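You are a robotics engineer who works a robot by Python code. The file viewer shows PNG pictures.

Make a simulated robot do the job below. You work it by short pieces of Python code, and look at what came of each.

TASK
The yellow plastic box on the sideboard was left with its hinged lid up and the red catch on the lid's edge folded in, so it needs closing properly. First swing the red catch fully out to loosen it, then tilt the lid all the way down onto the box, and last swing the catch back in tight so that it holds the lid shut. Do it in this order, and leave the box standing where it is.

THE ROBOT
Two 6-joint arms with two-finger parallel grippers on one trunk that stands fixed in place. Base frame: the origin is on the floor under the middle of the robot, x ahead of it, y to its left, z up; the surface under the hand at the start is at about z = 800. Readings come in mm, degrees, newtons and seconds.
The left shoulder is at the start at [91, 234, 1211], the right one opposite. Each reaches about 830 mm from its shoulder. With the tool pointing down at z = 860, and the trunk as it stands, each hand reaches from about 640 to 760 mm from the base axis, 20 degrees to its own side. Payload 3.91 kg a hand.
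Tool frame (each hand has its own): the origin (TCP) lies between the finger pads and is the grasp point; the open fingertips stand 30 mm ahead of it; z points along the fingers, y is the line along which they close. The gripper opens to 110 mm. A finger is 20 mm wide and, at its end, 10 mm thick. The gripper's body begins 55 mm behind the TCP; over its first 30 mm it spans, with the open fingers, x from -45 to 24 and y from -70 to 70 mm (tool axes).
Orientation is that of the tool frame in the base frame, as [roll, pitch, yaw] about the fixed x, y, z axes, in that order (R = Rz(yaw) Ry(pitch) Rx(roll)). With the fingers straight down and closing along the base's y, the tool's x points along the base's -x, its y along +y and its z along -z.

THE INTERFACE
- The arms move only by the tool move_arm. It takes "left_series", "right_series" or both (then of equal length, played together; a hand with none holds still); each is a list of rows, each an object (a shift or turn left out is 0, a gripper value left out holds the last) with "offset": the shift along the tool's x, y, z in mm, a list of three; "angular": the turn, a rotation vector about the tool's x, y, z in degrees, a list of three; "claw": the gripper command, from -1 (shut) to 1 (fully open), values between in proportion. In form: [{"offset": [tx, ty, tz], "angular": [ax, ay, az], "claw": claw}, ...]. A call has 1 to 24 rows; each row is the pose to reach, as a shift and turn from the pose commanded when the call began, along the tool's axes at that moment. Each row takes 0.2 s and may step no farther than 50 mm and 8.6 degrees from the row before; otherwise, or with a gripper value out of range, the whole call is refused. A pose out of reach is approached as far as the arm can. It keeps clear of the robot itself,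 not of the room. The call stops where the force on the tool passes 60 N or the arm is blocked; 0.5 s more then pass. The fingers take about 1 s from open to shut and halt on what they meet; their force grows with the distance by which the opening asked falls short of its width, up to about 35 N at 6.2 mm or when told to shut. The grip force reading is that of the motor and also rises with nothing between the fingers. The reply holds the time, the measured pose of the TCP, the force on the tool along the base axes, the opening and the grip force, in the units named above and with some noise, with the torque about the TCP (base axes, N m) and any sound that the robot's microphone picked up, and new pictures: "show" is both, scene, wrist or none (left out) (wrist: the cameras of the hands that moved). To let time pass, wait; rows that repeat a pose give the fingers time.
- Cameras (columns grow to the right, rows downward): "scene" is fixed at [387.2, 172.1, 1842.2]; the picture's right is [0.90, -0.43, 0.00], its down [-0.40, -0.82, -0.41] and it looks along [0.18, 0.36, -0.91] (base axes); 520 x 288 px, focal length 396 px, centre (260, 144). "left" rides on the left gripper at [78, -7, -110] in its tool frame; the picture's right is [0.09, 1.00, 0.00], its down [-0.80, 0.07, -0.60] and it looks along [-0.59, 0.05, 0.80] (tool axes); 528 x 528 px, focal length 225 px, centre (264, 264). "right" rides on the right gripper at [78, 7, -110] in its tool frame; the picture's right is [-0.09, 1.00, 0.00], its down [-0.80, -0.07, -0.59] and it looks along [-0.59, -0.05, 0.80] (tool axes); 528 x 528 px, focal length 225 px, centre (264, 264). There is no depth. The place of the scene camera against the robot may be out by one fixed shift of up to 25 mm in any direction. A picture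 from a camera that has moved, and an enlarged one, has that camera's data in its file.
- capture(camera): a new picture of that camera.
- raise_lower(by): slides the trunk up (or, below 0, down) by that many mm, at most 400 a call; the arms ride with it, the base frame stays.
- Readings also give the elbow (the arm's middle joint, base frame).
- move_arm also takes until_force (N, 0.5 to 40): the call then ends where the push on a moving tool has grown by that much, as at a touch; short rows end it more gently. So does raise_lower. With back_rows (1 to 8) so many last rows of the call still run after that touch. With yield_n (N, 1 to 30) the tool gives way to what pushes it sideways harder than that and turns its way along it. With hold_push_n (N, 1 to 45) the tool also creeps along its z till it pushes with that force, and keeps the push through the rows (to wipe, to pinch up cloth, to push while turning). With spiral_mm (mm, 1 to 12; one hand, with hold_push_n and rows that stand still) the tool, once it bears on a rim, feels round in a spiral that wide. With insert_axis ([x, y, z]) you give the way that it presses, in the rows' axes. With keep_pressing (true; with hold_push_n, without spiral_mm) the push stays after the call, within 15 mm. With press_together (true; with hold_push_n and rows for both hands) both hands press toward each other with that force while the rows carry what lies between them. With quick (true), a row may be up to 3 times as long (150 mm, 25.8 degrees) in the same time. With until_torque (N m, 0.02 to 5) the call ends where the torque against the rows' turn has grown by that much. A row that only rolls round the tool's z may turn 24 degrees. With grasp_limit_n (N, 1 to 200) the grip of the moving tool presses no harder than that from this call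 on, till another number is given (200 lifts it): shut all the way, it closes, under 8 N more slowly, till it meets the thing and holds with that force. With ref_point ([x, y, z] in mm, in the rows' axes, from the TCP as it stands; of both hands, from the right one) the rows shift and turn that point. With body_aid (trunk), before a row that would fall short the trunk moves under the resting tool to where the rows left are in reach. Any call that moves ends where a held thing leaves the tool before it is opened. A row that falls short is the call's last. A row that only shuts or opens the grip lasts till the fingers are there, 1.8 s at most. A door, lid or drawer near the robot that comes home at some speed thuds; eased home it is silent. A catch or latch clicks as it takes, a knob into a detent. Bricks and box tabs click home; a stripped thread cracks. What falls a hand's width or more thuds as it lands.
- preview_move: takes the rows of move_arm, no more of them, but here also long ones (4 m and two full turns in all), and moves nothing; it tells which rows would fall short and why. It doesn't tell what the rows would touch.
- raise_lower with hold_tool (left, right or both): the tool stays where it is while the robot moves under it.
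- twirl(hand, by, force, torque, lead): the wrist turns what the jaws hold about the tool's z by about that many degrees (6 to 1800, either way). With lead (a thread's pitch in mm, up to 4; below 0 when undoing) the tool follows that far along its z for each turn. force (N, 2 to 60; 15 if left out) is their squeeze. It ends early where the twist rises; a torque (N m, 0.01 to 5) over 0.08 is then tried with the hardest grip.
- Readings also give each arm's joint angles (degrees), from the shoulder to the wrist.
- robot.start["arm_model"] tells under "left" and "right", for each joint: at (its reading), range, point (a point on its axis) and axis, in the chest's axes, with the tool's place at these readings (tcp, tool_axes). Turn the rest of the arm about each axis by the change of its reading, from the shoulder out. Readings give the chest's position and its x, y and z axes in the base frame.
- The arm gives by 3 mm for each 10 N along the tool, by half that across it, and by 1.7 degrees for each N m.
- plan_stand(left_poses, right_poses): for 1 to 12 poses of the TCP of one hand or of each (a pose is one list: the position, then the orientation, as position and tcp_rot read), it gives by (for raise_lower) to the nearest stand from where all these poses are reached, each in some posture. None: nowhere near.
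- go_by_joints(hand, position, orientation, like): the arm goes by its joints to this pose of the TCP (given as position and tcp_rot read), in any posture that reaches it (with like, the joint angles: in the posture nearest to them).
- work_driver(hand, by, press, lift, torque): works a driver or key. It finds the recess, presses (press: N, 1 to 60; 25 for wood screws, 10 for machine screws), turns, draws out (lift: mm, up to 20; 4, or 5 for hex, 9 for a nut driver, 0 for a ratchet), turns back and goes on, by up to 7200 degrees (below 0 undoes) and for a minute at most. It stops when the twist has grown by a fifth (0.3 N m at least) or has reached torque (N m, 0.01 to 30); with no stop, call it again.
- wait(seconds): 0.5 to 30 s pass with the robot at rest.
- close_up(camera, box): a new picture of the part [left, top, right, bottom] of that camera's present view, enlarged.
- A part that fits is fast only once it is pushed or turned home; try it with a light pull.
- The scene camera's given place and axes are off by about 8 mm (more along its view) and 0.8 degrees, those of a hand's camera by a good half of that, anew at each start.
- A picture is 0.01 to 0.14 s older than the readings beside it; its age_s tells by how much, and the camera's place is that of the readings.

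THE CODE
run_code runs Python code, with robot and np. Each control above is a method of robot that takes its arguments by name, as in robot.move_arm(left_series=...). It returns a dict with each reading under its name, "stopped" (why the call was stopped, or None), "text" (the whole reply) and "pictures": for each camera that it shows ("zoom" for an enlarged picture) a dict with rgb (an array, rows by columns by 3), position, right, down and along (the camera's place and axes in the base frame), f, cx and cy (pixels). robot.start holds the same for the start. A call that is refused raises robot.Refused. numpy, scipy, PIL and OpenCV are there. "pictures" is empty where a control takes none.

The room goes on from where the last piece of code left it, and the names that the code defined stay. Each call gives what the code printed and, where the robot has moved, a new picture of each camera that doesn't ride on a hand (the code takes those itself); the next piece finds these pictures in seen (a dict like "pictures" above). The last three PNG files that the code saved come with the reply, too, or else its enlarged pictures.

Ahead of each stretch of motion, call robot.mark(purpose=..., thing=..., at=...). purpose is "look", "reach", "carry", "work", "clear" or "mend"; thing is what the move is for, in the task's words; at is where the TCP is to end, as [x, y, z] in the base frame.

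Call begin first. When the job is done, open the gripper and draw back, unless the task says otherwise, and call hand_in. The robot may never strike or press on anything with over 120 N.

Request:
begin()

```text
The code runs in /workdir/runs/start0.
t: 0.0
left_position: [255.8, 348.7, 1261.1]
left_tcp_rot: [-180.0, -0.1, -179.9]
left_wrist_force: [0.2, -0.8, -0.1]
left_moment: [0.01, 0.02, -0.01]
left_grip_width: 110.1
left_grasp_force: 0.1
left_joint angles: [38.5, 124.2, 0.0, 129.9, -39.6, 98.5, -138.1]
left_elbow: [34.0, 528.2, 1396.2]
right_position: [592.8, 107.1, 1281.7]
right_tcp_rot: [-179.9, 0.0, -180.0]
right_wrist_force: [-0.1, 0.3, 0.1]
right_moment: [0.0, -0.02, 0.0]
right_grip_width: 110.3
right_grasp_force: 0.1
right_joint angles: [119.2, -9.8, 0.0, 6.9, 27.6, -115.3, 35.8]
right_elbow: [363.7, -46.3, 1365.1]
trunk travel left (down, up): [-703.0, 237.0]
chest position: [3.8, 3.0, 1206.4]
chest axes: [[1.0, 0.0, -0.0033], [0.0, 1.0, -0.0026], [0.0033, 0.0026, 1.0]]
at 0 s; pictures: scene
```

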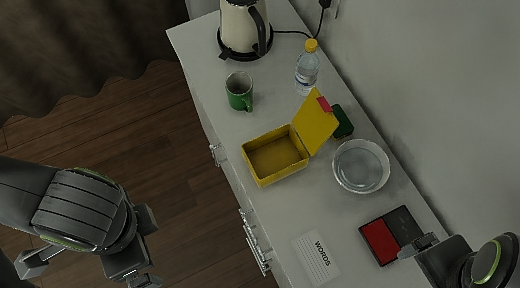

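```python
from PIL import Image
import json
print({k:v for k,v in robot.start.items() if k not in('pictures','text')})
def save(p,name,scale=1):
    im=Image.fromarray(p['rgb'])
    if scale!=1: im=im.resize((int(im.width*scale),int(im.height*scale)),Image.LANCZOS)
    im.save(name)
z=robot.close_up(camera='scene',box=[230,75,370,200])
pz=z['pictures']['zoom']; print({k:v for k,v in pz.items() if k!='rgb'},pz['rgb'].shape)
save(pz,'z.png')
l=robot.capture(camera='left')['pictures']['left']; save(l,'l.png',2)
r=robot.capture(camera='right')['pictures']['right']; save(r,'r.png',2)
print({k:v for k,v in l.items() if k!='rgb'})
print({k:v for k,v in r.items() if k!='rgb'})
```

```text
{'stopped': None, 't': 0.0, 'left_position': [255.8, 348.7, 1261.1], 'left_tcp_rot': [-180.0, -0.1, -179.9], 'left_wrist_force': [0.2, -0.8, -0.1], 'left_moment': [0.01, 0.02, -0.01], 'left_grip_width': 110.1, 'left_grasp_force': 0.1, 'left_joint angles': [38.5, 124.2, 0.0, 129.9, -39.6, 98.5, -138.1], 'left_elbow': [34.0, 528.2, 1396.2], 'right_position': [592.8, 107.1, 1281.7], 'right_tcp_rot': [-179.9, 0.0, -180.0], 'right_wrist_force': [-0.1, 0.3, 0.1], 'right_moment': [0.0, -0.02, 0.0], 'right_grip_width': 110.3, 'right_grasp_force': 0.1, 'right_joint angles': [119.2, -9.8, 0.0, 6.9, 27.6, -115.3, 35.8], 'right_elbow': [363.7, -46.3, 1365.1], 'trunk travel left (down, up)': [-703.0, 237.0], 'chest position': [3.8, 3.0, 1206.4], 'chest axes': [[1.0, 0.0, -0.0033], [0.0, 1.0, -0.0026], [0.0033, 0.0026, 1.0]], 'arm_model': {'left': {'at': [38.52, 124.23, 0.0, 129.93, -39.61, 98.46, -138.11], 'range': [[-66.0, 170.0], [-23.0, 147.0], [0.0, 0.0], [2.0, 144.0], [-164.0, 164.0], [-115.0, 115.0], [-172.0, 172.0]], 'point': [[76.0, 161.9, 0.9], [86.7, 230.9, 4.7], [64.3, 319.5, 56.4], [27.5, 523.2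, 189.1], [102.5, 472.8, 218.2], [247.6, 342.4, 247.5], [247.9, 342.7, 192.5]], 'axis': [[0.0008, -0.9683, -0.2499], [0.7803, -0.1556, 0.6057], [0.0, 0.0, 0.0], [0.5877, 0.5136, -0.6252], [-0.7356, 0.661, -0.1485], [0.6676, 0.7445, 0.0069], [-0.0057, -0.0041, 1.0]], 'slides': [False, False, False, False, False, False, False], 'tcp': [248.7, 343.2, 57.5], 'tool_axes': [[-1.0, -0.0001, -0.0057], [-0.0002, 1.0, 0.0041], [0.0057, 0.0041, -1.0]]}, 'right': {'at': [119.2, -9.77, 0.0, 6.87, 27.63, -115.29, 35.77], 'range': [[-66.0, 170.0], [-23.0, 147.0], [0.0, 0.0], [2.0, 144.0], [-164.0, 164.0], [-115.0, 115.0], [-172.0, 172.0]], 'point': [[76.0, -168.1, 0.0], [91.0, -231.8, 24.9], [174.6, -178.8, 60.0], [359.7, -50.8, 158.8], [439.2, -5.0, 183.0], [583.4, 98.9, 268.4], [583.7, 99.1, 213.4]], 'axis': [[-0.0008, -0.9695, 0.2449], [0.4906, -0.2138, -0.8447], [0.0, 0.0, 0.0], [0.355, -0.8363, 0.4178], [0.7313, 0.5268, 0.4331], [0.5846, -0.8113, -0.0001], [0.0052, 0.0039, -1.0]], 'slides': [False, False, False, False, False, False, False], 'tcp': [584.4, 99.7, 78.4], 'tool_axes': [[-1.0, 0.0, -0.0052], [0.0, 1.0, 0.0039], [0.0052, 0.0039, -1.0]]}}}
{'position': array([ 387.2,  172.1, 1842.2]), 'right': array([ 0.9006, -0.4346,  0.    ]), 'down': array([-0.3974, -0.8235, -0.405 ]), 'along': array([ 0.176 ,  0.3648, -0.9143]), 'f': 911.5, 'cx': 167.8, 'cy': 159.0, 'age_s': 0.015} (288, 520, 3)
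{'position': array([ 178.5,  343.9, 1370.8]), 'right': array([-8.810e-02,  9.961e-01, -4.000e-04]), 'down': array([0.8011, 0.0712, 0.5943]), 'along': array([ 0.592 ,  0.0521, -0.8042]), 'f': 225.2, 'cx': 264.0, 'cy': 264.0, 'age_s': 0.024}
{'position': array([ 515.7,  114.6, 1391.9]), 'right': array([ 0.0868,  0.9962, -0.0019]), 'down': array([ 0.8016, -0.0687,  0.5939]), 'along': array([ 0.5916, -0.053 , -0.8045]), 'f': 225.2, 'cx': 264.0, 'cy': 264.0, 'age_s': 0.044}
at 0 s; pictures: z.png, l.png, r.png
```

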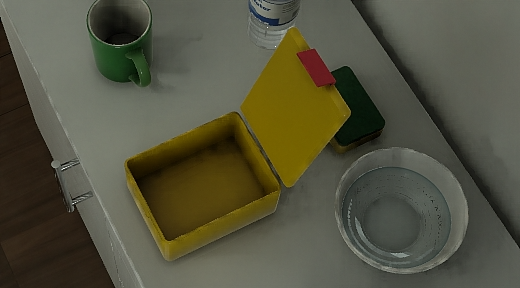

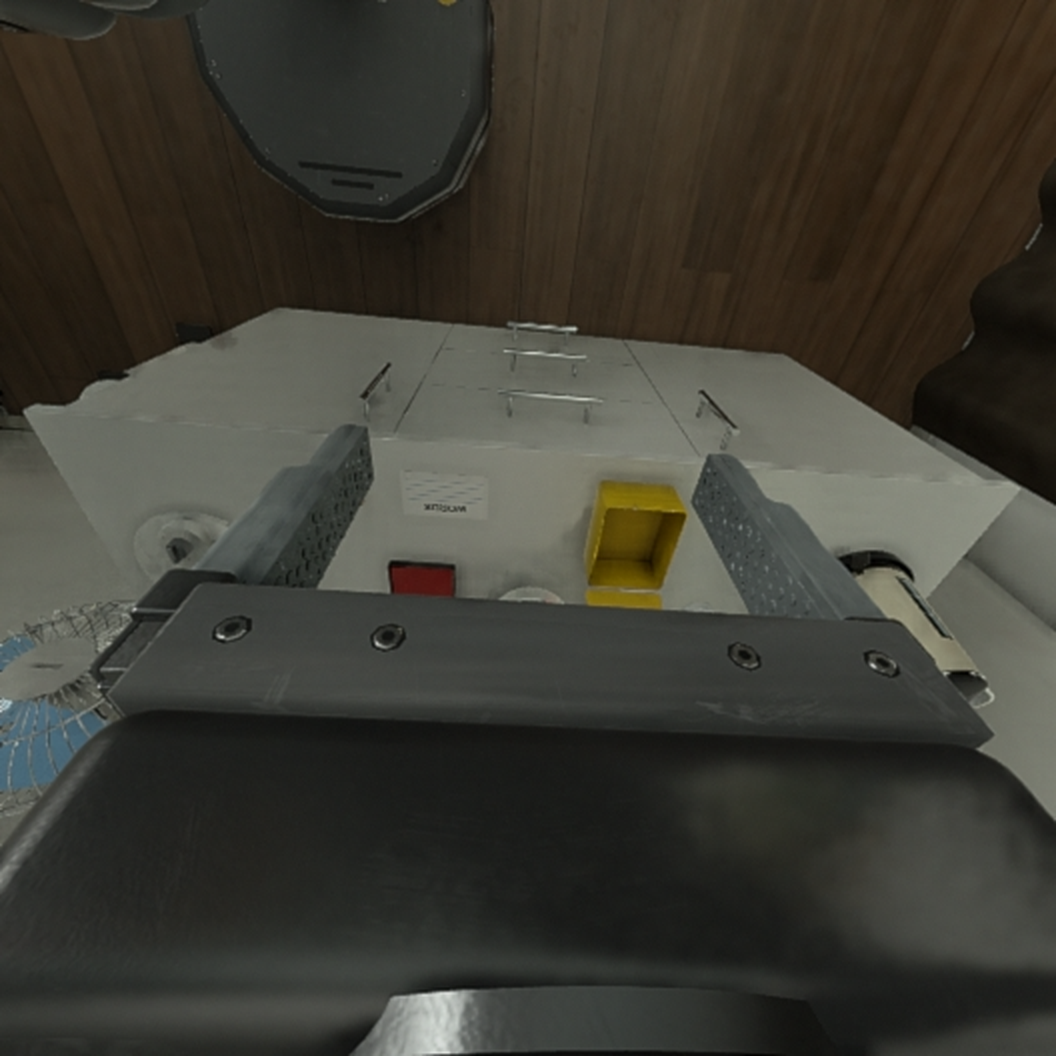

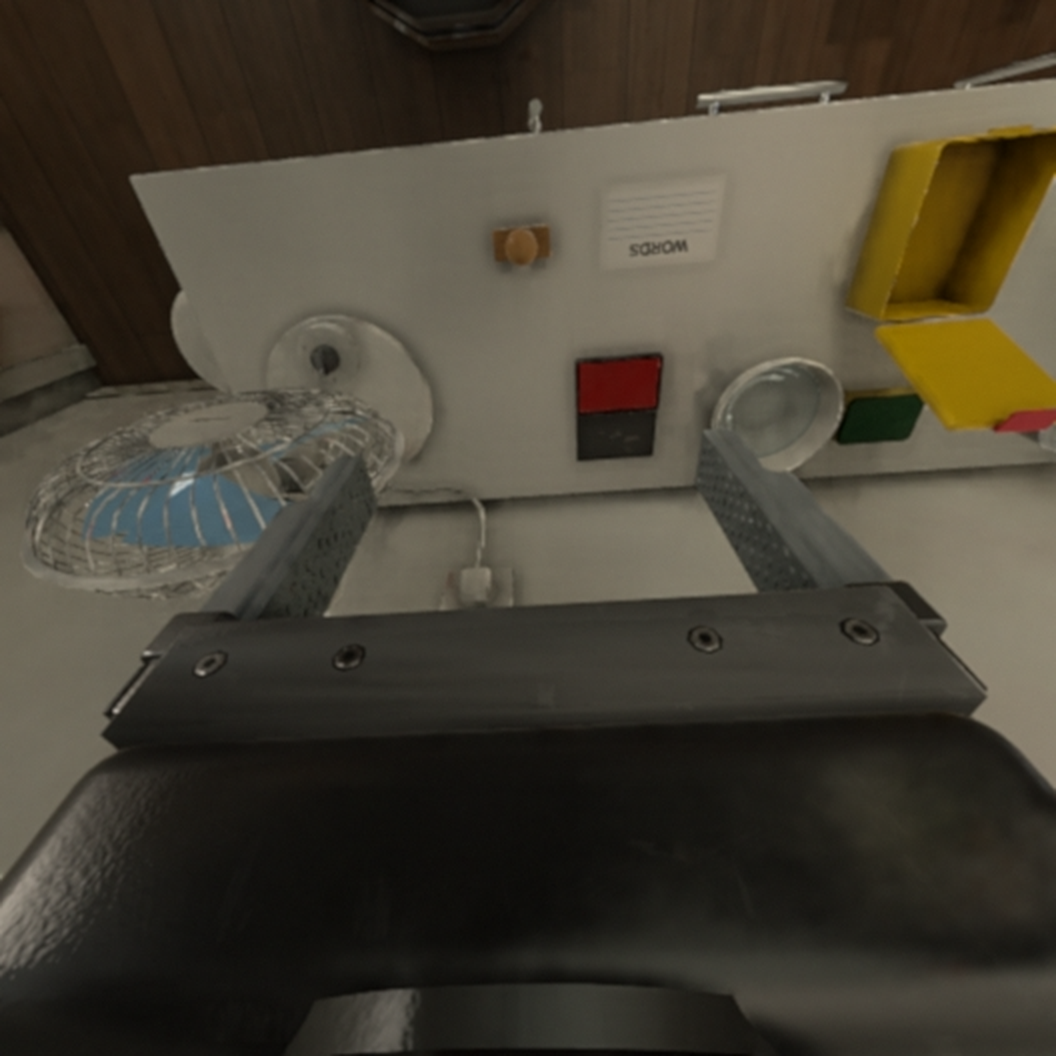

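```python
def zoom(cam,box,name,scale=2):
    p=robot.close_up(camera=cam,box=box)['pictures']['zoom']; save(p,name,scale)
    print(name,p['rgb'].shape,p['f'],p['cx'],p['cy']); return p
S1=zoom('scene',[232,80,352,195],'s1.png',3)
L1=zoom('left',[275,225,365,315],'l1.png',2)
R1=zoom('right',[408,50,528,230],'r1.png',2)
```

```text
s1.png (288, 520, 3) 990.8 179.9 160.3
l1.png (528, 528, 3) 1320.9 -64.5 228.8
r1.png (528, 528, 3) 660.5 -246.4 627.7
at 0 s; pictures: s1.png, l1.png, r1.png
```

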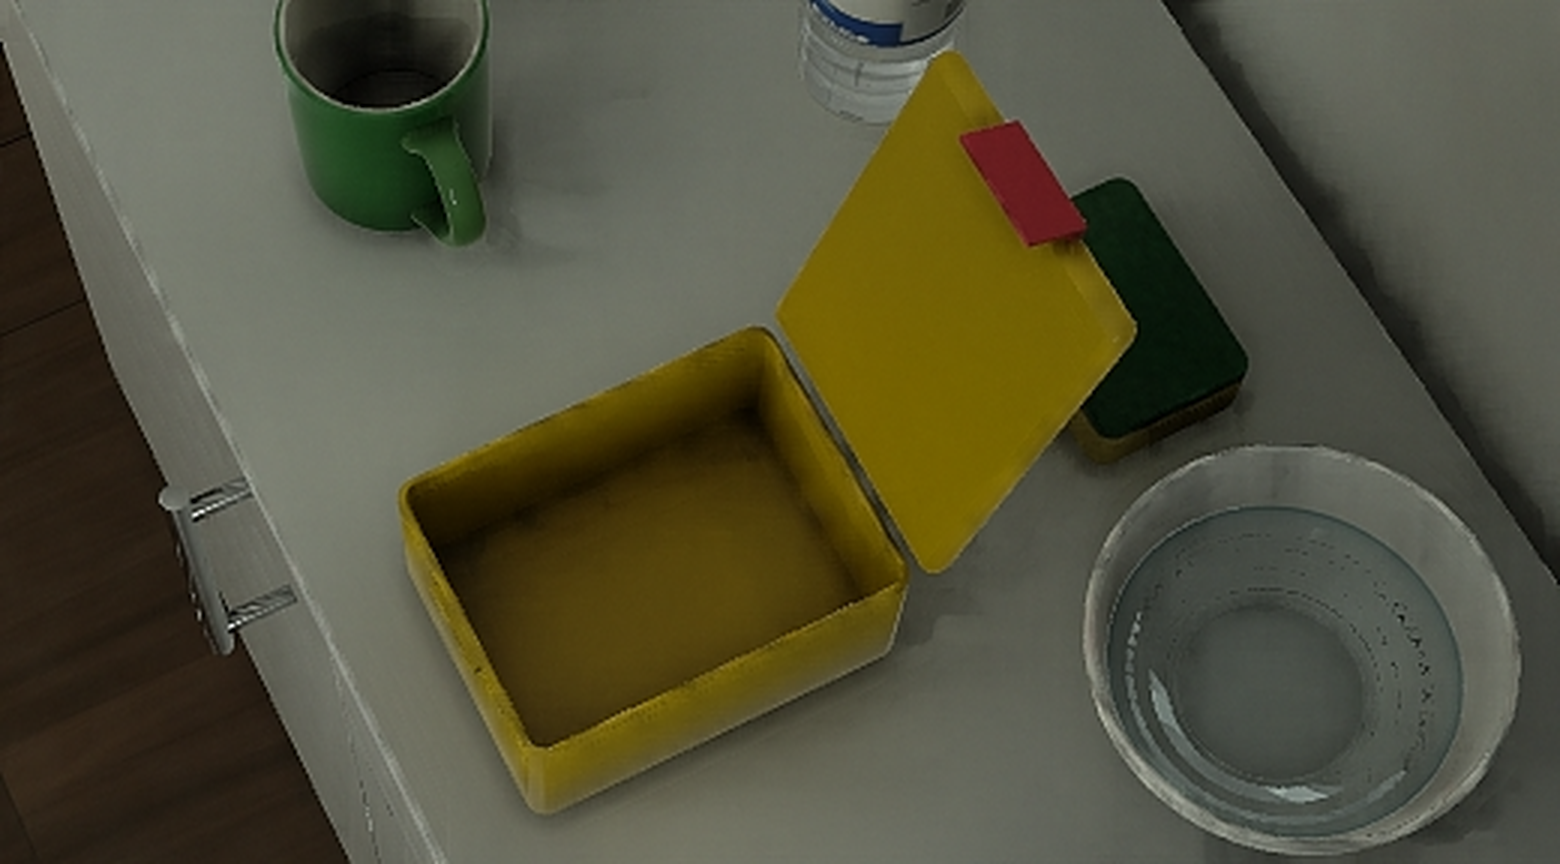

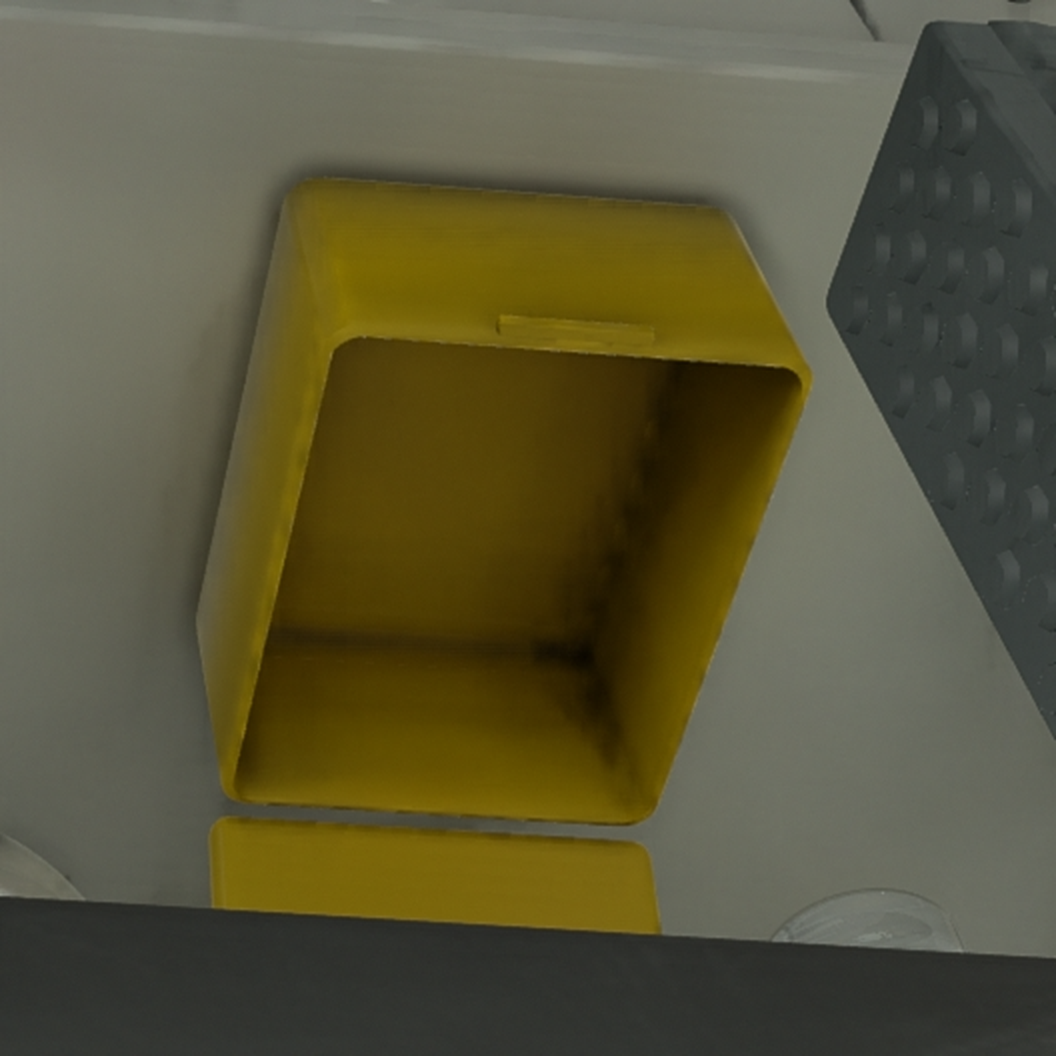

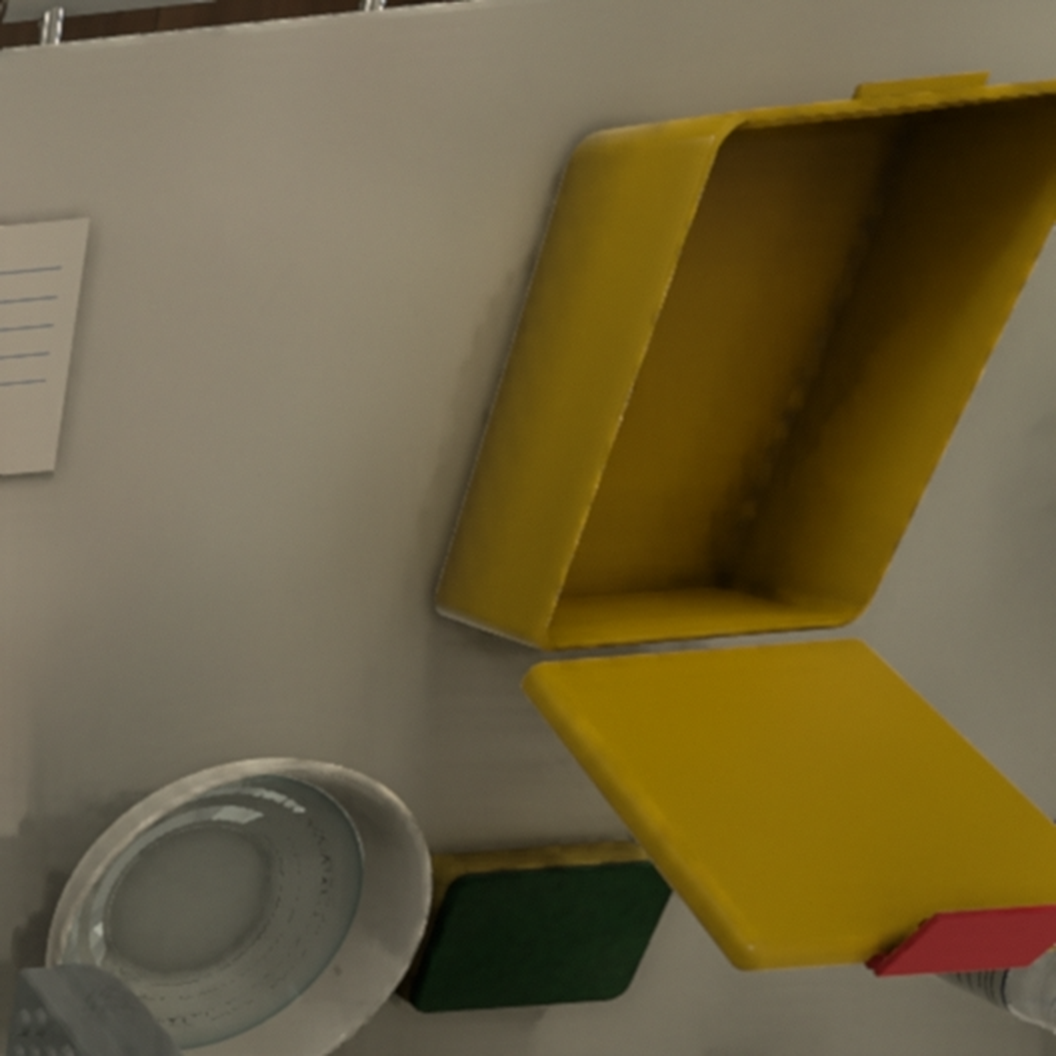

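```python
S2=zoom('scene',[300,84,350,124],'s2.png',3)
R2=zoom('right',[468,180,528,240],'r2.png',2)
def ray(p,u,v,s=1):
    u/=s;v/=s
    d=np.array(p['along'])+np.array(p['right'])*(u-p['cx'])/p['f']+np.array(p['down'])*(v-p['cy'])/p['f']
    return np.array(p['position'],float),d/np.linalg.norm(d)
def tri(*rs):
    A=np.zeros((3,3));b=np.zeros(3)
    for o,d in rs:
        M=np.eye(3)-np.outer(d,d);A+=M;b+=M@o
    x=np.linalg.solve(A,b)
    return x.round(1),[round(float(np.linalg.norm(np.cross(x-o,d))),1) for o,d in rs]
def onz(r,z):
    o,d=r; return (o+d*(z-o[2])/d[2]).round(1)
def proj(p,X,s=1):
    v=np.array(X,float)-p['position']; a=v@p['along']
    return np.stack([(p['cx']+p['f']*(v@p['right'])/a)*s,(p['cy']+p['f']*(v@p['down'])/a)*s],-1)
print('rim front right',tri(ray(S1,533,757,3),ray(L1,328,335,2),ray(R1,718,116,2)))
print('rim back right',tri(ray(S1,912,580,3),ray(L1,217,802,2),ray(R1,535,650,2)))
print('rim back left',tri(ray(S1,763,320,3),ray(L1,655,828,2),ray(R1,863,626,2)))
print('rim front left',tri(ray(S1,395,485,3),ray(L1,815,364,2)))
print('bottom front right',tri(ray(S1,535,820,3),ray(L1,287,176,2),ray(R1,574,133,2)))
print('bottom back right',tri(ray(S1,895,650,3),ray(L1,194,620,2),ray(R1,432,612,2)))
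print('lid low right',tri(ray(S1,925,580,3),ray(L1,208,815,2),ray(R1,525,663,2)))
print('lid low left',tri(ray(S1,773,314,3),ray(L1,648,843,2),ray(R1,862,638,2)))
print('lid top right',tri(ray(S1,1118,338,3),ray(R1,752,948,2)))
print('catch free right',tri(ray(S1,1029,243,3),ray(R1,937,912,2)))
print('catch root right',tri(ray(S1,1086,228,3),ray(R1,880,976,2)))
```

```text
s2.png (288, 520, 3) 2848.6 -208.0 432.0
r2.png (528, 528, 3) 1981.4 -1795.2 739.2
rim front right (array([515.2, 476.8, 863.1]), [14.9, 6.8, 9.2])
rim back right (array([666.7, 478.4, 860.5]), [13.9, 5.4, 10.1])
rim back left (array([667.7, 596.1, 859.1]), [14.7, 6.7, 9.4])
rim front left (array([534. , 609. , 818.3]), [5.8, 5.8])
bottom front right (array([514.3, 476.2, 794.3]), [16.0, 7.6, 9.9])
bottom back right (array([667.8, 480.1, 785.8]), [15.8, 6.9, 11.5])
lid low right (array([671. , 476.4, 860.8]), [13.7, 5.2, 10.0])
lid low left (array([671.2, 595.1, 861.7]), [14.5, 6.6, 9.6])
lid top right (array([ 713.9,  463.5, 1028. ]), [9.6, 9.6])
catch free right (array([ 700.9,  498.8, 1040. ]), [9.5, 9.5])
catch root right (array([ 722.1,  498.3, 1034.6]), [9.0, 9.0])
at 0 s; pictures: s2.png, r2.png
```

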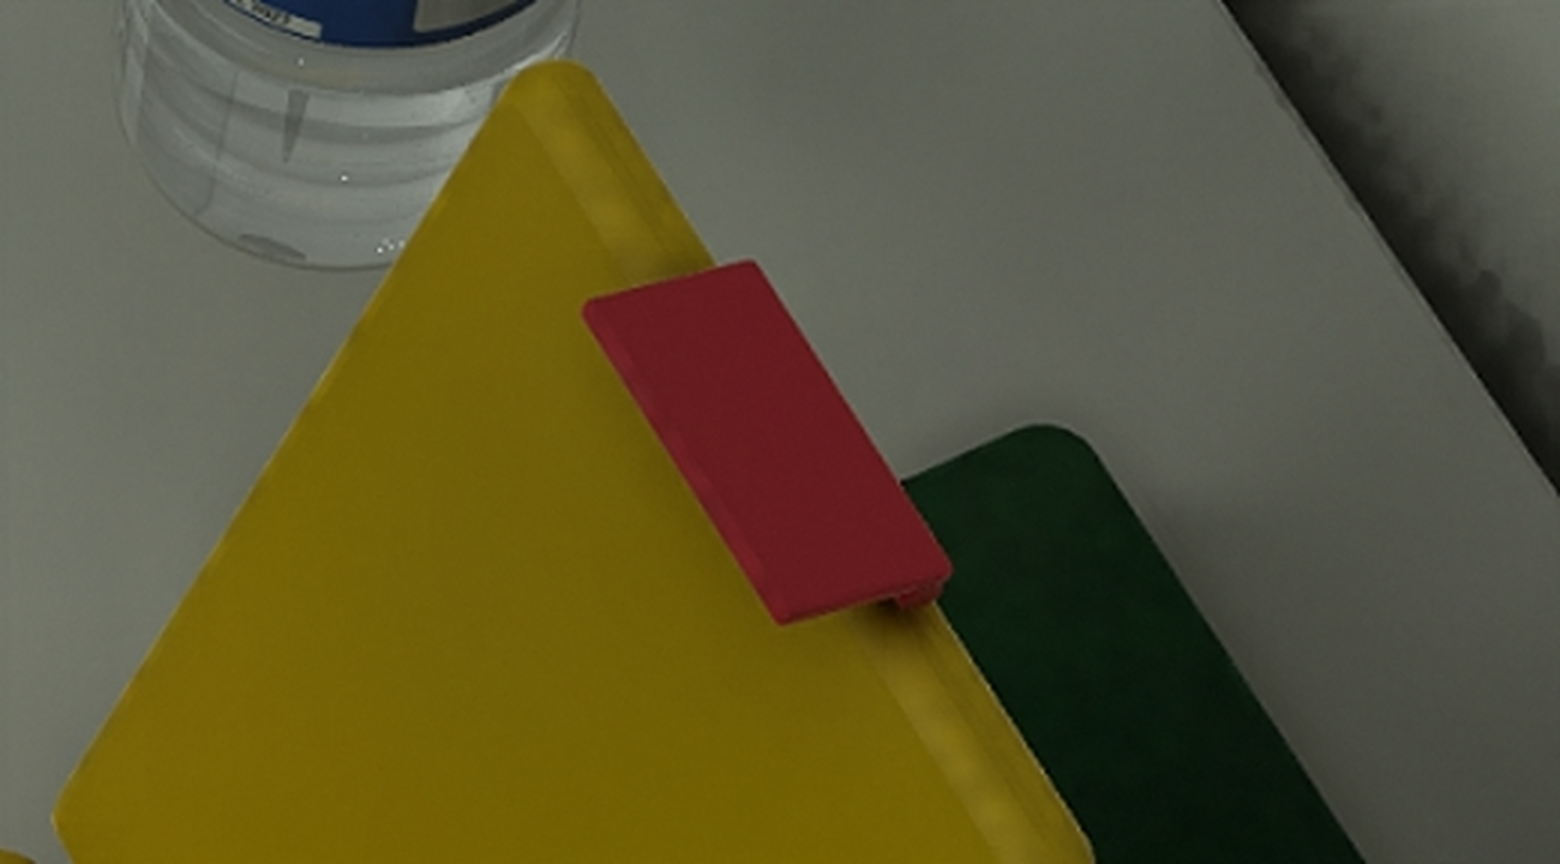

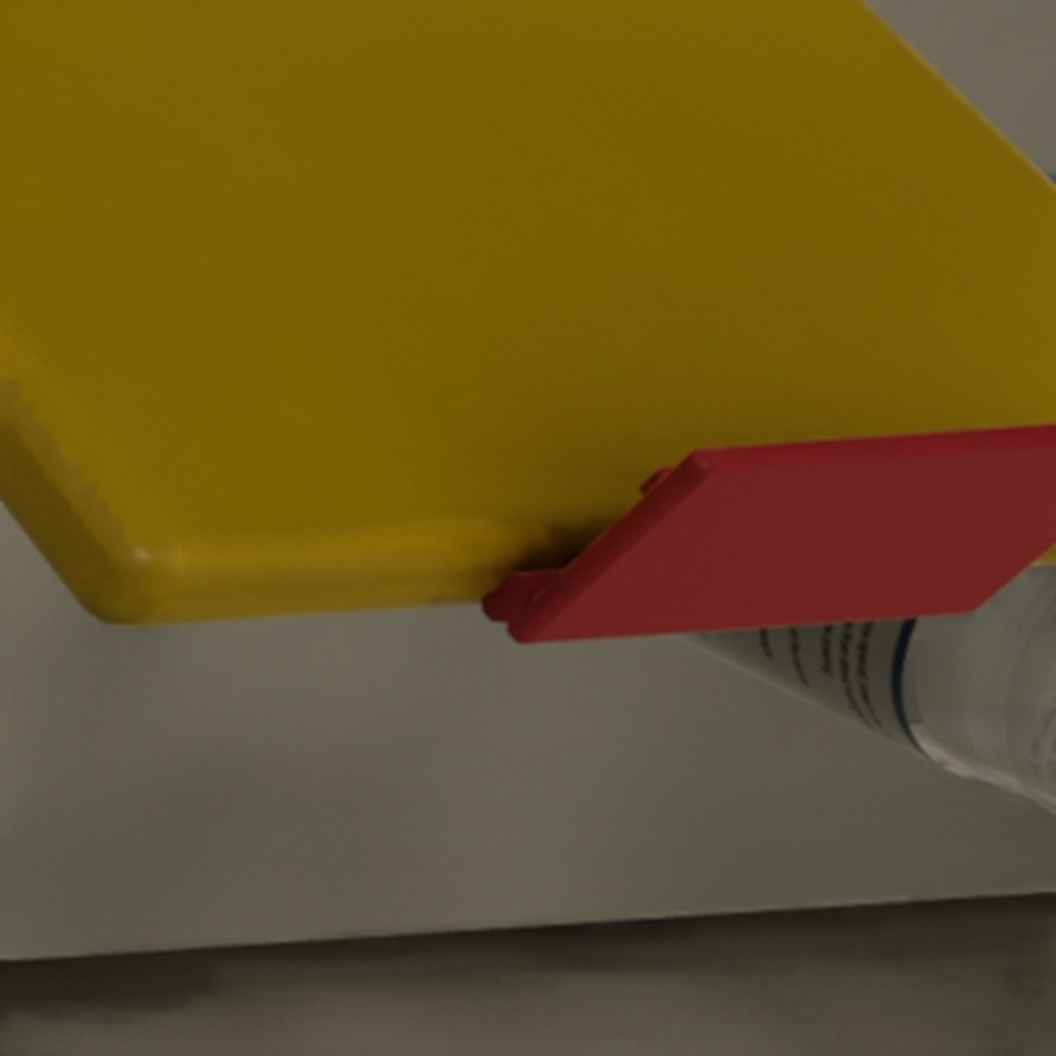

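```python
from scipy.spatial.transform import Rotation as Rot
from scipy.optimize import least_squares
obs={
'rfr':[('S',S1,533,757,3),('L',L1,328,335,2),('R',R1,718,116,2)],
'rbr':[('S',S1,912,580,3),('L',L1,217,802,2),('R',R1,535,650,2)],
'rbl':[('S',S1,763,320,3),('L',L1,655,828,2),('R',R1,863,626,2)],
'rfl':[('S',S1,395,485,3),('L',L1,815,364,2)],
'bfr':[('S',S1,535,820,3),('L',L1,287,176,2),('R',R1,574,133,2)],
'bbr':[('S',S1,895,650,3),('L',L1,194,620,2),('R',R1,432,612,2)],
'llr':[('S',S1,925,580,3),('L',L1,208,815,2),('R',R1,525,663,2)],
'lll':[('S',S1,773,314,3),('L',L1,648,843,2),('R',R1,862,638,2)],
'ltr':[('S',S1,1118,338,3),('R',R1,752,948,2)],
'cfr':[('S',S2,785,620,3),('R',R2,706,458,2)],
'crr':[('S',S2,953,571,3),('R',R2,522,642,2)],
'crl':[('S',S2,752,258,3),('R',R2,976,610,2)],
'kr':[('L',L1,500,316,2),('R',R1,860,86,2)],
'kl':[('L',L1,655,326,2),('R',R1,990,72,2)],
}
for k,v in obs.items():
    rs=[ray(*o[1:]) for o in v if o[0]!='S']
    if len(rs)==2: print(k,tri(*rs))
def corr(p,c):
    R=Rot.from_rotvec(np.radians(c[3:])).as_matrix()
    q=dict(p); q['position']=p['position']+c[:3]
    for a in('right','down','along'): q[a]=R@p[a]
    return q
keys=list(obs)
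X0=np.array([tri(*[ray(*o[1:]) for o in obs[k]])[0] for k in keys])
def res(x):
    C={'S':x[:6],'L':x[6:12],'R':x[12:18]}; X=x[18:].reshape(-1,3); r=[]
    for k,P in zip(keys,X):
        for c,p,u,v,s in obs[k]:
            e=(proj(corr(p,C[c]),P,s)-[u,v])/s/p['f']*np.linalg.norm(P-p['position'])
            r+=list(e/0.8)
    r+=list(C['S'][:3]/18)+list(C['S'][3:]/0.6)
    for c in 'LR': r+=list(C[c][:3]/3)+list(C[c][3:]/0.35)
    return np.array(r)
sol=least_squares(res,np.r_[np.zeros(18),X0.ravel()])
print(sol.x[:18].reshape(3,6).round(2),sol.cost)
P=dict(zip(keys,sol.x[18:].reshape(-1,3)))
for k in keys: print(k,P[k].round(1))
CS=sol.x[:6]
S0=robot.capture(camera='scene')['pictures']['scene']; save(S0,'s0.png',3)
```

```text
rfr (array([506.9, 479.3, 866.4]), [1.6, 1.6])
rbr (array([656.4, 479.2, 866.3]), [2.5, 2.5])
rbl (array([659.5, 598.6, 862.3]), [2.6, 2.6])
bfr (array([505.7, 479. , 798. ]), [2.5, 2.5])
bbr (array([656.6, 481.3, 792.9]), [3.9, 3.9])
llr (array([660.8, 477.3, 866.6]), [2.3, 2.3])
lll (array([662.6, 597.1, 865.3]), [2.9, 2.9])
kr (array([502.7, 520.5, 861.4]), [3.1, 3.1])
kl (array([502.7, 557.4, 861.2]), [3.4, 3.4])
[[-17.47  -3.41  -1.67   0.71   0.34  -0.12]
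 [  0.43  -0.26  -0.48   0.09  -0.19  -0.12]
 [ -0.04   0.27   0.72  -0.31   0.18   0.16]] 12.425471234871853
rfr [505.2 476.  869.6]
rbr [653.6 476.  870.3]
rbl [655.8 593.1 867.2]
rfl [505.3 590.8 869. ]
bfr [504.2 475.5 802.2]
bbr [654.1 477.8 798.1]
llr [657.9 474.  870.5]
lll [659.1 592.  870.1]
ltr [ 709.   475.2 1011.2]
cfr [ 695.1  509.7 1026. ]
crr [ 717.5  510.  1018.6]
crl [ 718.5  555.3 1016.7]
kr [501.2 517.  865.4]
kl [501.1 553.5 865.5]
at 0 s; pictures: s0.png
```

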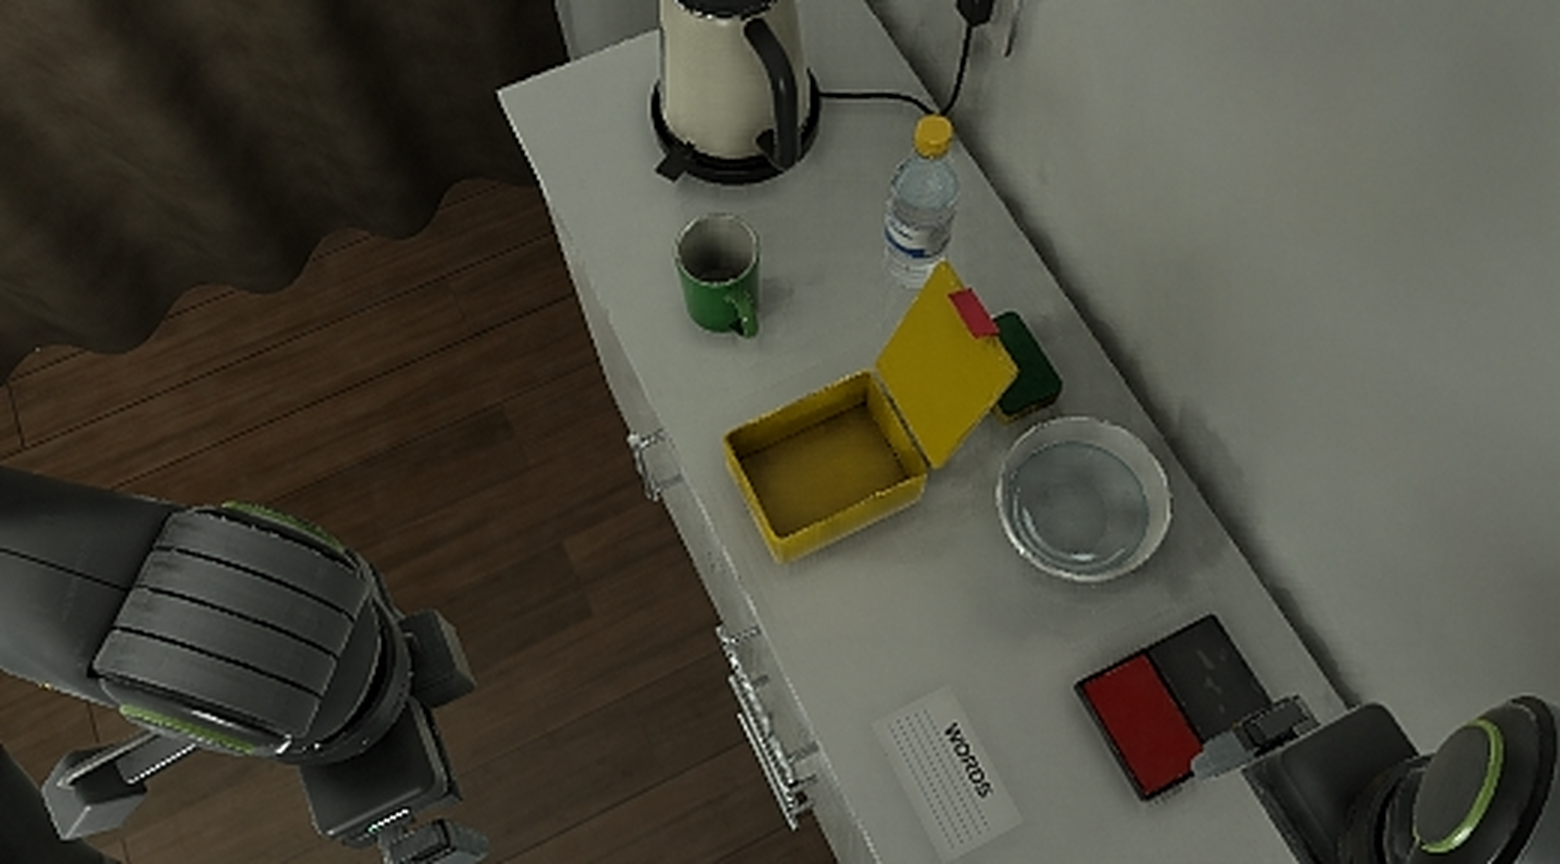

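```python
def Rof(rpy): return Rot.from_euler('xyz',rpy,degrees=True).as_matrix()
def Rp(p,yaw=0):
    a=np.radians(p); R=np.array([[-np.sin(a),0,np.cos(a)],[0,1,0],[-np.cos(a),0,-np.sin(a)]])
    return Rot.from_euler('z',yaw,degrees=True).as_matrix()@R
cmd=[np.array(robot.start['left_position']),Rof(robot.start['left_tcp_rot'])]
def rows_for(poses,base=None):
    p0,R0=base or cmd; rows=[]
    for q in poses:
        r={'offset':[float(v) for v in R0.T@(np.array(q[0])-p0)],'angular':[float(v) for v in Rot.from_matrix(R0.T@q[1]).as_rotvec(degrees=True)]}
        if len(q)>2 and q[2] is not None: r['claw']=float(q[2])
        rows.append(r)
    return rows
def claw(w): return w/55-1
# fingertip corners in tool frame
def totool(r,pose):
    o,d=r; return pose[1].T@(o-pose[0]),pose[1].T@d
for (u,v) in [(927,22),(826,303)]:
    o,d=totool(ray(L1,u,v,2),cmd); print('tip corner',(o+d*(55-o[1])/d[1]).round(1))
for (u,v) in [(367,426),(374,476)]:
    o,d=totool(ray(l,u,v,2),cmd); print('tip corner',(o+d*(-55-o[1])/d[1]).round(1))
Sc=corr(S0,CS)
print('mug',onz(ray(Sc,718,248,3),895),'bottle base',onz(ray(Sc,915,262,3),800),'cap',onz(ray(Sc,934,130,3),1020),'bowl',onz(ray(Sc,1083,498,3),860))
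print('front edge',onz(ray(Sc,660,430,3),800),onz(ray(Sc,760,630,3),800),'back',onz(ray(Sc,1100,350,3),800))
for p in (30,40,50,60,65,70):
    R=Rp(p); t=np.array([725,533,1025])-R@[0,0,30]
    print(p,t.round(),robot.preview_move(left_series=rows_for([(np.array([600,533,1050]),Rp(40)),(t,R)]))['text'])
for p in (20,30,45,60):
    R=Rp(p); t=np.array([498,533,855])-R@[0,0,30]
    print(p,t.round(),robot.preview_move(left_series=rows_for([(np.array([600,533,1050]),Rp(40)),(t,R)]))['text'])
```

```text
tip corner [19.3 55.  13.3]
tip corner [ 2.  55.  13.3]
tip corner [  8.  -55.   37.6]
tip corner [-12.2 -55.   37.9]
mug [578.3 755.7 895. ] bottle base [773.9 709.5 800. ] cap [ 766.6  704.6 1020. ] bowl [766.4 397.8 860. ]
front edge [462.6 650.9 800. ] [464.6 430.8 800. ] back [889.1 538.5 800. ]
30 [ 699.  533. 1040.] left hand would fall short: row 1, 2 (row 1: the arm can't take that pose from this posture; short by 403.0 mm and 46.0 degrees; another posture of the arm reaches the last pose; with body_aid the robot looks for a place from which the rows are in reach)
40 [ 702.  533. 1044.] left hand would fall short: row 1, 2 (row 1: the arm can't take that pose from this posture; short by 403.0 mm and 46.0 degrees; another posture of the arm reaches the last pose; with body_aid the robot looks for a place from which the rows are in reach)
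50 [ 706.  533. 1048.] left hand would fall short: row 1, 2 (row 1: the arm can't take that pose from this posture; short by 403.0 mm and 46.0 degrees; another posture of the arm reaches the last pose; with body_aid the robot looks for a place from which the rows are in reach)
60 [ 710.  533. 1051.] left hand would fall short: row 1, 2 (row 1: the arm can't take that pose from this posture; short by 403.0 mm and 46.0 degrees; another posture of the arm reaches the last pose; with body_aid the robot looks for a place from which the rows are in reach)
65 [ 712.  533. 1052.] left hand would fall short: row 1, 2 (row 1: the arm can't take that pose from this posture; short by 403.0 mm and 46.0 degrees; another posture of the arm reaches the last pose; with body_aid the robot looks for a place from which the rows are in reach)
70 [ 715.  533. 1053.] left hand would fall short: row 1, 2 (row 1: the arm can't take that pose from this posture; short by 403.0 mm and 46.0 degrees; another posture of the arm reaches the last pose; with body_aid the robot looks for a place from which the rows are in reach)
20 [470. 533. 865.] left hand would fall short: row 1, 2 (row 1: the arm can't take that pose from this posture; short by 403.0 mm and 46.0 degrees; another posture of the arm reaches the last pose; with body_aid the robot looks for a place from which the rows are in reach)
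30 [472. 533. 870.] left hand would fall short: row 1, 2 (row 1: the arm can't take that pose from this posture; short by 403.0 mm and 46.0 degrees; another posture of the arm reaches the last pose; with body_aid the robot looks for a place from which the rows are in reach)
45 [477. 533. 876.] left hand would fall short: row 1, 2 (row 1: the arm can't take that pose from this posture; short by 403.0 mm and 46.0 degrees; another posture of the arm reaches the last pose; with body_aid the robot looks for a place from which the rows are in reach)
60 [483. 533. 881.] left hand would fall short: row 1, 2 (row 1: the arm can't take that pose from this posture; short by 403.0 mm and 46.0 degrees; another posture of the arm reaches the last pose; with body_aid the robot looks for a place from which the rows are in reach)
at 0 s; pictures: scene
```

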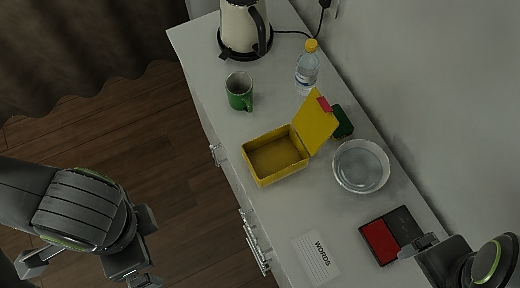

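```python
AM=robot.start['arm_model']['left']
chest=np.array(robot.start['chest position']); CA=np.array(robot.start['chest axes']).T
q0=np.array(AM['at']); rng=np.array(AM['range']); pts=np.array(AM['point']); axs=np.array(AM['axis'])
def fk(q,full=False,dz=0):
    R=np.eye(3);t=np.zeros(3);J=[]
    for i in range(7):
        J.append(R@pts[i]+t)
        if i==2: continue
        Ri=Rot.from_rotvec(axs[i]/np.linalg.norm(axs[i])*np.radians(q[i]-q0[i])).as_matrix()
        t=t+R@(pts[i]-Ri@pts[i]); R=R@Ri
    c=chest+[0,0,dz]
    p=CA@(R@np.array(AM['tcp'])+t)+c; Rt=CA@R@np.array(AM['tool_axes']).T
    if full: return p,Rt,np.array([CA@j+c for j in J])
    return p,Rt
print(fk(q0))
idx=[0,1,3,4,5,6]
def ik(p,R,qi,lim=True,dz=0):
    def f(x):
        q=np.zeros(7);q[idx]=x;a,b=fk(q,dz=dz)
        return np.r_[a-p,Rot.from_matrix(b@R.T).as_rotvec()*300]
    x0=np.array(qi)[idx]
    if lim: s=least_squares(f,np.clip(x0,rng[idx,0]+.01,rng[idx,1]-.01),bounds=(rng[idx,0],rng[idx,1]),max_nfev=60)
    else: s=least_squares(f,x0,max_nfev=60)
    q=np.zeros(7);q[idx]=s.x;return q,np.linalg.norm(s.fun)
def interp(a,b,n):
    rv=Rot.from_matrix(b[1]@a[1].T).as_rotvec()
    return [(a[0]+(np.array(b[0])-a[0])*k/n,Rot.from_rotvec(rv*k/n).as_matrix()@a[1]) for k in range(1,n+1)]
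q=q0.copy()
for p,R in interp(cmd,(np.array([600,533,1050]),Rp(40)),12):
    q,e=ik(p,R,q,False);print(p.round(),q.round(),round(e,1),fk(q,True)[2][3].round())
rs=np.random.RandomState(0)
def allik(p,R,dz=0,n=16):
    out=[]
    for _ in range(n):
        q,e=ik(p,R,rng[:,0]+rs.rand(7)*(rng[:,1]-rng[:,0]),dz=dz)
        if e<1 and not any(np.abs(q-o).max()<3 for o in out): out.append(q)
    return out
for t in ([690,533,1045],[477,533,876]):
  for q in allik(np.array(t),Rp(40)): print(t,q.round(),fk(q,True)[2][3].round())
```

```text
(array([ 252.68975,  346.3495 , 1262.18697]), array([[-1.00001881e+00, -1.86470000e-04,  2.40000000e-03],
       [-1.14820000e-04,  1.00001066e+00,  1.50000000e-03],
       [-2.39974000e-03,  1.50066000e-03, -1.00002947e+00]]))
[ 284.  364. 1244.] [  44.  107.    0.  130.  -50.  107. -129.] 0.7 [  95.  566. 1323.]
[ 313.  379. 1226.] [  37.  107.    0.  128.  -58.  102. -134.] 7.2 [  96.  566. 1321.]
[ 342.  395. 1208.] [  31.  107.    0.  126.  -66.   95. -138.] 11.6 [  97.  567. 1319.]
[ 371.  410. 1191.] [  25.  107.    0.  124.  -72.   88. -141.] 13.7 [  98.  567. 1317.]
[ 399.  425. 1173.] [  18.  107.    0.  122.  -78.   80. -144.] 13.1 [  99.  568. 1315.]
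[ 428.  441. 1156.] [  12.  107.    0.  119.  -83.   71. -147.] 9.6 [  99.  568. 1313.]
[ 457.  456. 1138.] [   6.  107.    0.  117.  -87.   62. -149.] 2.8 [ 100.  569. 1311.]
[ 485.  472. 1120.] [ -12.  121.    0.  112.  -81.   37. -152.] 0.0 [ 117.  536. 1381.]
[ 514.  487. 1103.] [ -25.  130.    0.  107.  -74.   19. -156.] 0.0 [ 154.  509. 1410.]
[ 543.  502. 1085.] [ -37.  137.    0.  101.  -44.    5. -182.] 0.0 [ 197.  487. 1417.]
[ 571.  518. 1068.] [ -47.  142.    0.   95.  -95.   -9. -127.] 0.0 [ 239.  468. 1409.]
[ 600.  533. 1050.] [ -57.  148.    0.   87.  -82.  -19. -134.] 0.0 [ 277.  452. 1388.]
[690, 533, 1045] [ 38.  51.   0.  71.  51. -65.  -6.] [ 277.  490. 1060.]
[477, 533, 876] [-13.  62.   0. 100.  53. -33.  10.] [  45.  544. 1045.]
[477, 533, 876] [ -13.   62.    0.  100. -127.   33. -170.] [  45.  544. 1045.]
at 0 s; pictures: none, as the robot has not moved
```

```python
def Rz(a): return Rot.from_euler('z',a,degrees=True).as_matrix()
T=np.array([570,533,1065.])
for roll in (0,90,-90,180):
  for qq in allik(T,Rp(40)@Rz(roll),n=24):
    print('roll',roll,qq.round(), 'toolx',(Rp(40)@Rz(roll))[:,0].round(2))
    if qq[1]<107:
      pp=[fk(q0+(qq-q0)*s) for s in np.linspace(0,1,7)]
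      print('   len',round(sum(np.linalg.norm(pp[i+1][0]-pp[i][0]) for i in range(6))),[tuple(int(v) for v in a[0]) for a in pp])
q=np.array([38,51,0,71,51,-65,-6.])
for t,p in [([690,533,1045],30),([690,533,1045],40),([720,533,1055],45),([720,533,1055],55),([720,533,1055],60),([650,533,1060],55),([560,533,1020],50),([490,533,940],45),([470,533,890],45),([470,533,890],70),([470,533,865],20),([470,533,865],5)]:
    q,e=ik(np.array(t),Rp(p),q); print(t,p,q.round(),round(e,1),fk(q,True)[2][3].round())
```

```text
roll 0 [-49. 140.   0.  94.  99.  13.  36.] toolx [-0.64  0.   -0.77]
roll 0 [ 13.  74.   0.  98.  66. -56.  13.] toolx [-0.64  0.   -0.77]
   len 846 [(252, 346, 1262), (306, 258, 1292), (376, 236, 1371), (470, 302, 1422), (559, 417, 1380), (601, 511, 1240), (570, 533, 1064)]
roll 0 [  13.   74.    0.   98. -114.   56. -167.] toolx [-0.64  0.   -0.77]
   len 448 [(252, 346, 1262), (325, 363, 1252), (394, 386, 1236), (457, 416, 1213), (509, 453, 1177), (547, 493, 1127), (570, 533, 1064)]
roll 90 [  13.   74.    0.   98. -114.   56.  103.] toolx [-0.  1. -0.]
   len 448 [(252, 346, 1262), (325, 363, 1252), (394, 386, 1237), (457, 417, 1213), (509, 453, 1177), (547, 493, 1127), (569, 532, 1065)]
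roll 90 [-49. 140.   0.  94.  99.  13. -53.] toolx [-0.  1. -0.]
roll 90 [ 13.  74.   0.  98.  66. -56. -77.] toolx [-0.  1. -0.]
   len 846 [(252, 346, 1262), (306, 258, 1292), (376, 236, 1371), (470, 302, 1422), (559, 418, 1380), (601, 511, 1240), (569, 532, 1065)]
roll -90 [  13.   74.    0.   98. -114.   56.  -77.] toolx [-0. -1. -0.]
   len 448 [(252, 346, 1262), (325, 363, 1252), (394, 386, 1236), (457, 416, 1212), (509, 453, 1177), (547, 493, 1127), (570, 532, 1065)]
roll -90 [ 13.  74.   0.  98.  66. -56. 103.] toolx [-0. -1. -0.]
   len 846 [(252, 346, 1262), (306, 258, 1292), (376, 236, 1371), (470, 302, 1422), (559, 417, 1380), (601, 511, 1240), (570, 533, 1065)]
roll -90 [-49. 140.   0.  94. -81. -13. -54.] toolx [-0. -1. -0.]
roll -90 [-49. 140.   0.  94.  99.  13. 126.] toolx [-0. -1. -0.]
roll 180 [  13.   74.    0.   98. -114.   56.   13.] toolx [0.64 0.   0.77]
   len 448 [(252, 346, 1262), (325, 363, 1252), (394, 386, 1236), (457, 416, 1213), (509, 453, 1177), (547, 493, 1127), (570, 532, 1065)]
roll 180 [  13.   74.    0.   98.   66.  -56. -167.] toolx [0.64 0.   0.77]
   len 846 [(252, 346, 1262), (306, 258, 1292), (376, 236, 1371), (470, 302, 1422), (559, 417, 1380), (601, 511, 1240), (570, 533, 1064)]
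roll 180 [-49. 140.   0.  94. -81. -13.  36.] toolx [0.64 0.   0.77]
[690, 533, 1045] 30 [ 32.  52.   0.  75.  53. -52.  -5.] 0.0 [ 253.  497. 1045.]
[690, 533, 1045] 40 [ 38.  51.   0.  71.  51. -65.  -6.] 0.0 [ 277.  490. 1060.]
[720, 533, 1055] 45 [ 48.  48.   0.  59.  47. -70. -12.] 0.0 [ 323.  465. 1085.]
[720, 533, 1055] 55 [ 55.  46.   0.  50.  42. -79. -15.] 0.0 [ 351.  449. 1112.]
[720, 533, 1055] 60 [ 60.  45.   0.  44.  39. -83. -17.] 0.0 [ 365.  439. 1129.]
[650, 533, 1060] 55 [ 41.  54.   0.  73.  52. -85.  -4.] 0.0 [ 284.  497. 1084.]
[560, 533, 1020] 50 [ 15.  68.   0.  95.  64. -67.   9.] 0.0 [ 158.  557. 1089.]
[490, 533, 940] 45 [ -9.  73.   0. 104.  60. -42.  17.] 0.0 [  69.  570. 1103.]
[470, 533, 890] 45 [-13.  67.   0. 102.  56. -39.  13.] 0.0 [  49.  556. 1069.]
[470, 533, 890] 70 [  4.  63.   0.  96.  61. -76.   6.] 0.0 [ 115.  545. 1047.]
[470, 533, 865] 20 [-18.  55.   0.  96.  52.  -6.   2.] 0.0 [  12.  518. 1011.]
[470, 533, 865] 5 [-17.  48.   0.  89.  25.  13.  23.] 0.0 [ 10. 493. 979.]
at 0 s; pictures: none, as the robot has not moved
```

```python
def Rq(p,yaw=0): return Rp(p,yaw)@Rz(180)
T=np.array([490,525,1100.])
qq,e=ik(T,Rq(35),np.array([13,74,0,98,-114,56,13.])); print(qq.round(),e)
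print([tuple(int(v) for v in fk(q0+(qq-q0)*s)[0]) for s in np.linspace(0,1,7)])
q=qq.copy()
for t,p in [([560,533,1065],35),([640,533,1040],35),([690,533,1045],35),([720,533,1055],50),([650,533,1060],50),([560,533,1020],50),([490,533,940],45),([470,533,890],45),([470,533,890],70),([470,533,865],25)]:
    q,e2=ik(np.array(t),Rq(p),q); print(t,p,q.round(),round(e2,1))
# finger pictures for calibrating the hand camera (arm still)
FA=zoom('left',[160,195,220,255],'fa.png',2); FB=zoom('left',[325,210,385,270],'fb.png',2)
pose0=[cmd[0].copy(),cmd[1].copy()]
```

```text
[ -17.  107.    0.  110. -121.   20.   49.] 32.0210373906935
[(252, 346, 1262), (328, 363, 1241), (396, 390, 1218), (452, 424, 1192), (492, 459, 1162), (515, 492, 1128), (518, 519, 1088)]
[560, 533, 1065] 35 [   7.   78.    0.  101. -115.   45.   18.] 0.0
[640, 533, 1040] 35 [  25.   58.    0.   85. -124.   56.    2.] 0.0
[690, 533, 1045] 35 [  35.   52.    0.   73. -127.   58.   -5.] 0.0
[720, 533, 1055] 50 [  52.   47.    0.   55. -135.   75.  -13.] 0.0
[650, 533, 1060] 50 [  38.   55.    0.   76. -127.   79.   -2.] 0.0
[560, 533, 1020] 50 [  15.   68.    0.   95. -116.   67.    9.] 0.0
[490, 533, 940] 45 [  -9.   73.    0.  104. -120.   42.   17.] 0.0
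[470, 533, 890] 45 [ -12.   67.    0.  102. -124.   39.   13.] 0.0
[470, 533, 890] 70 [   4.   63.    0.   96. -119.   76.    6.] 0.0
[470, 533, 865] 25 [ -17.   57.    0.   97. -132.   12.    8.] 0.0
fa.png (528, 528, 3) 1981.4 915.2 607.2
fb.png (528, 528, 3) 1981.4 -536.8 475.2
at 0 s; pictures: fa.png, fb.png
```

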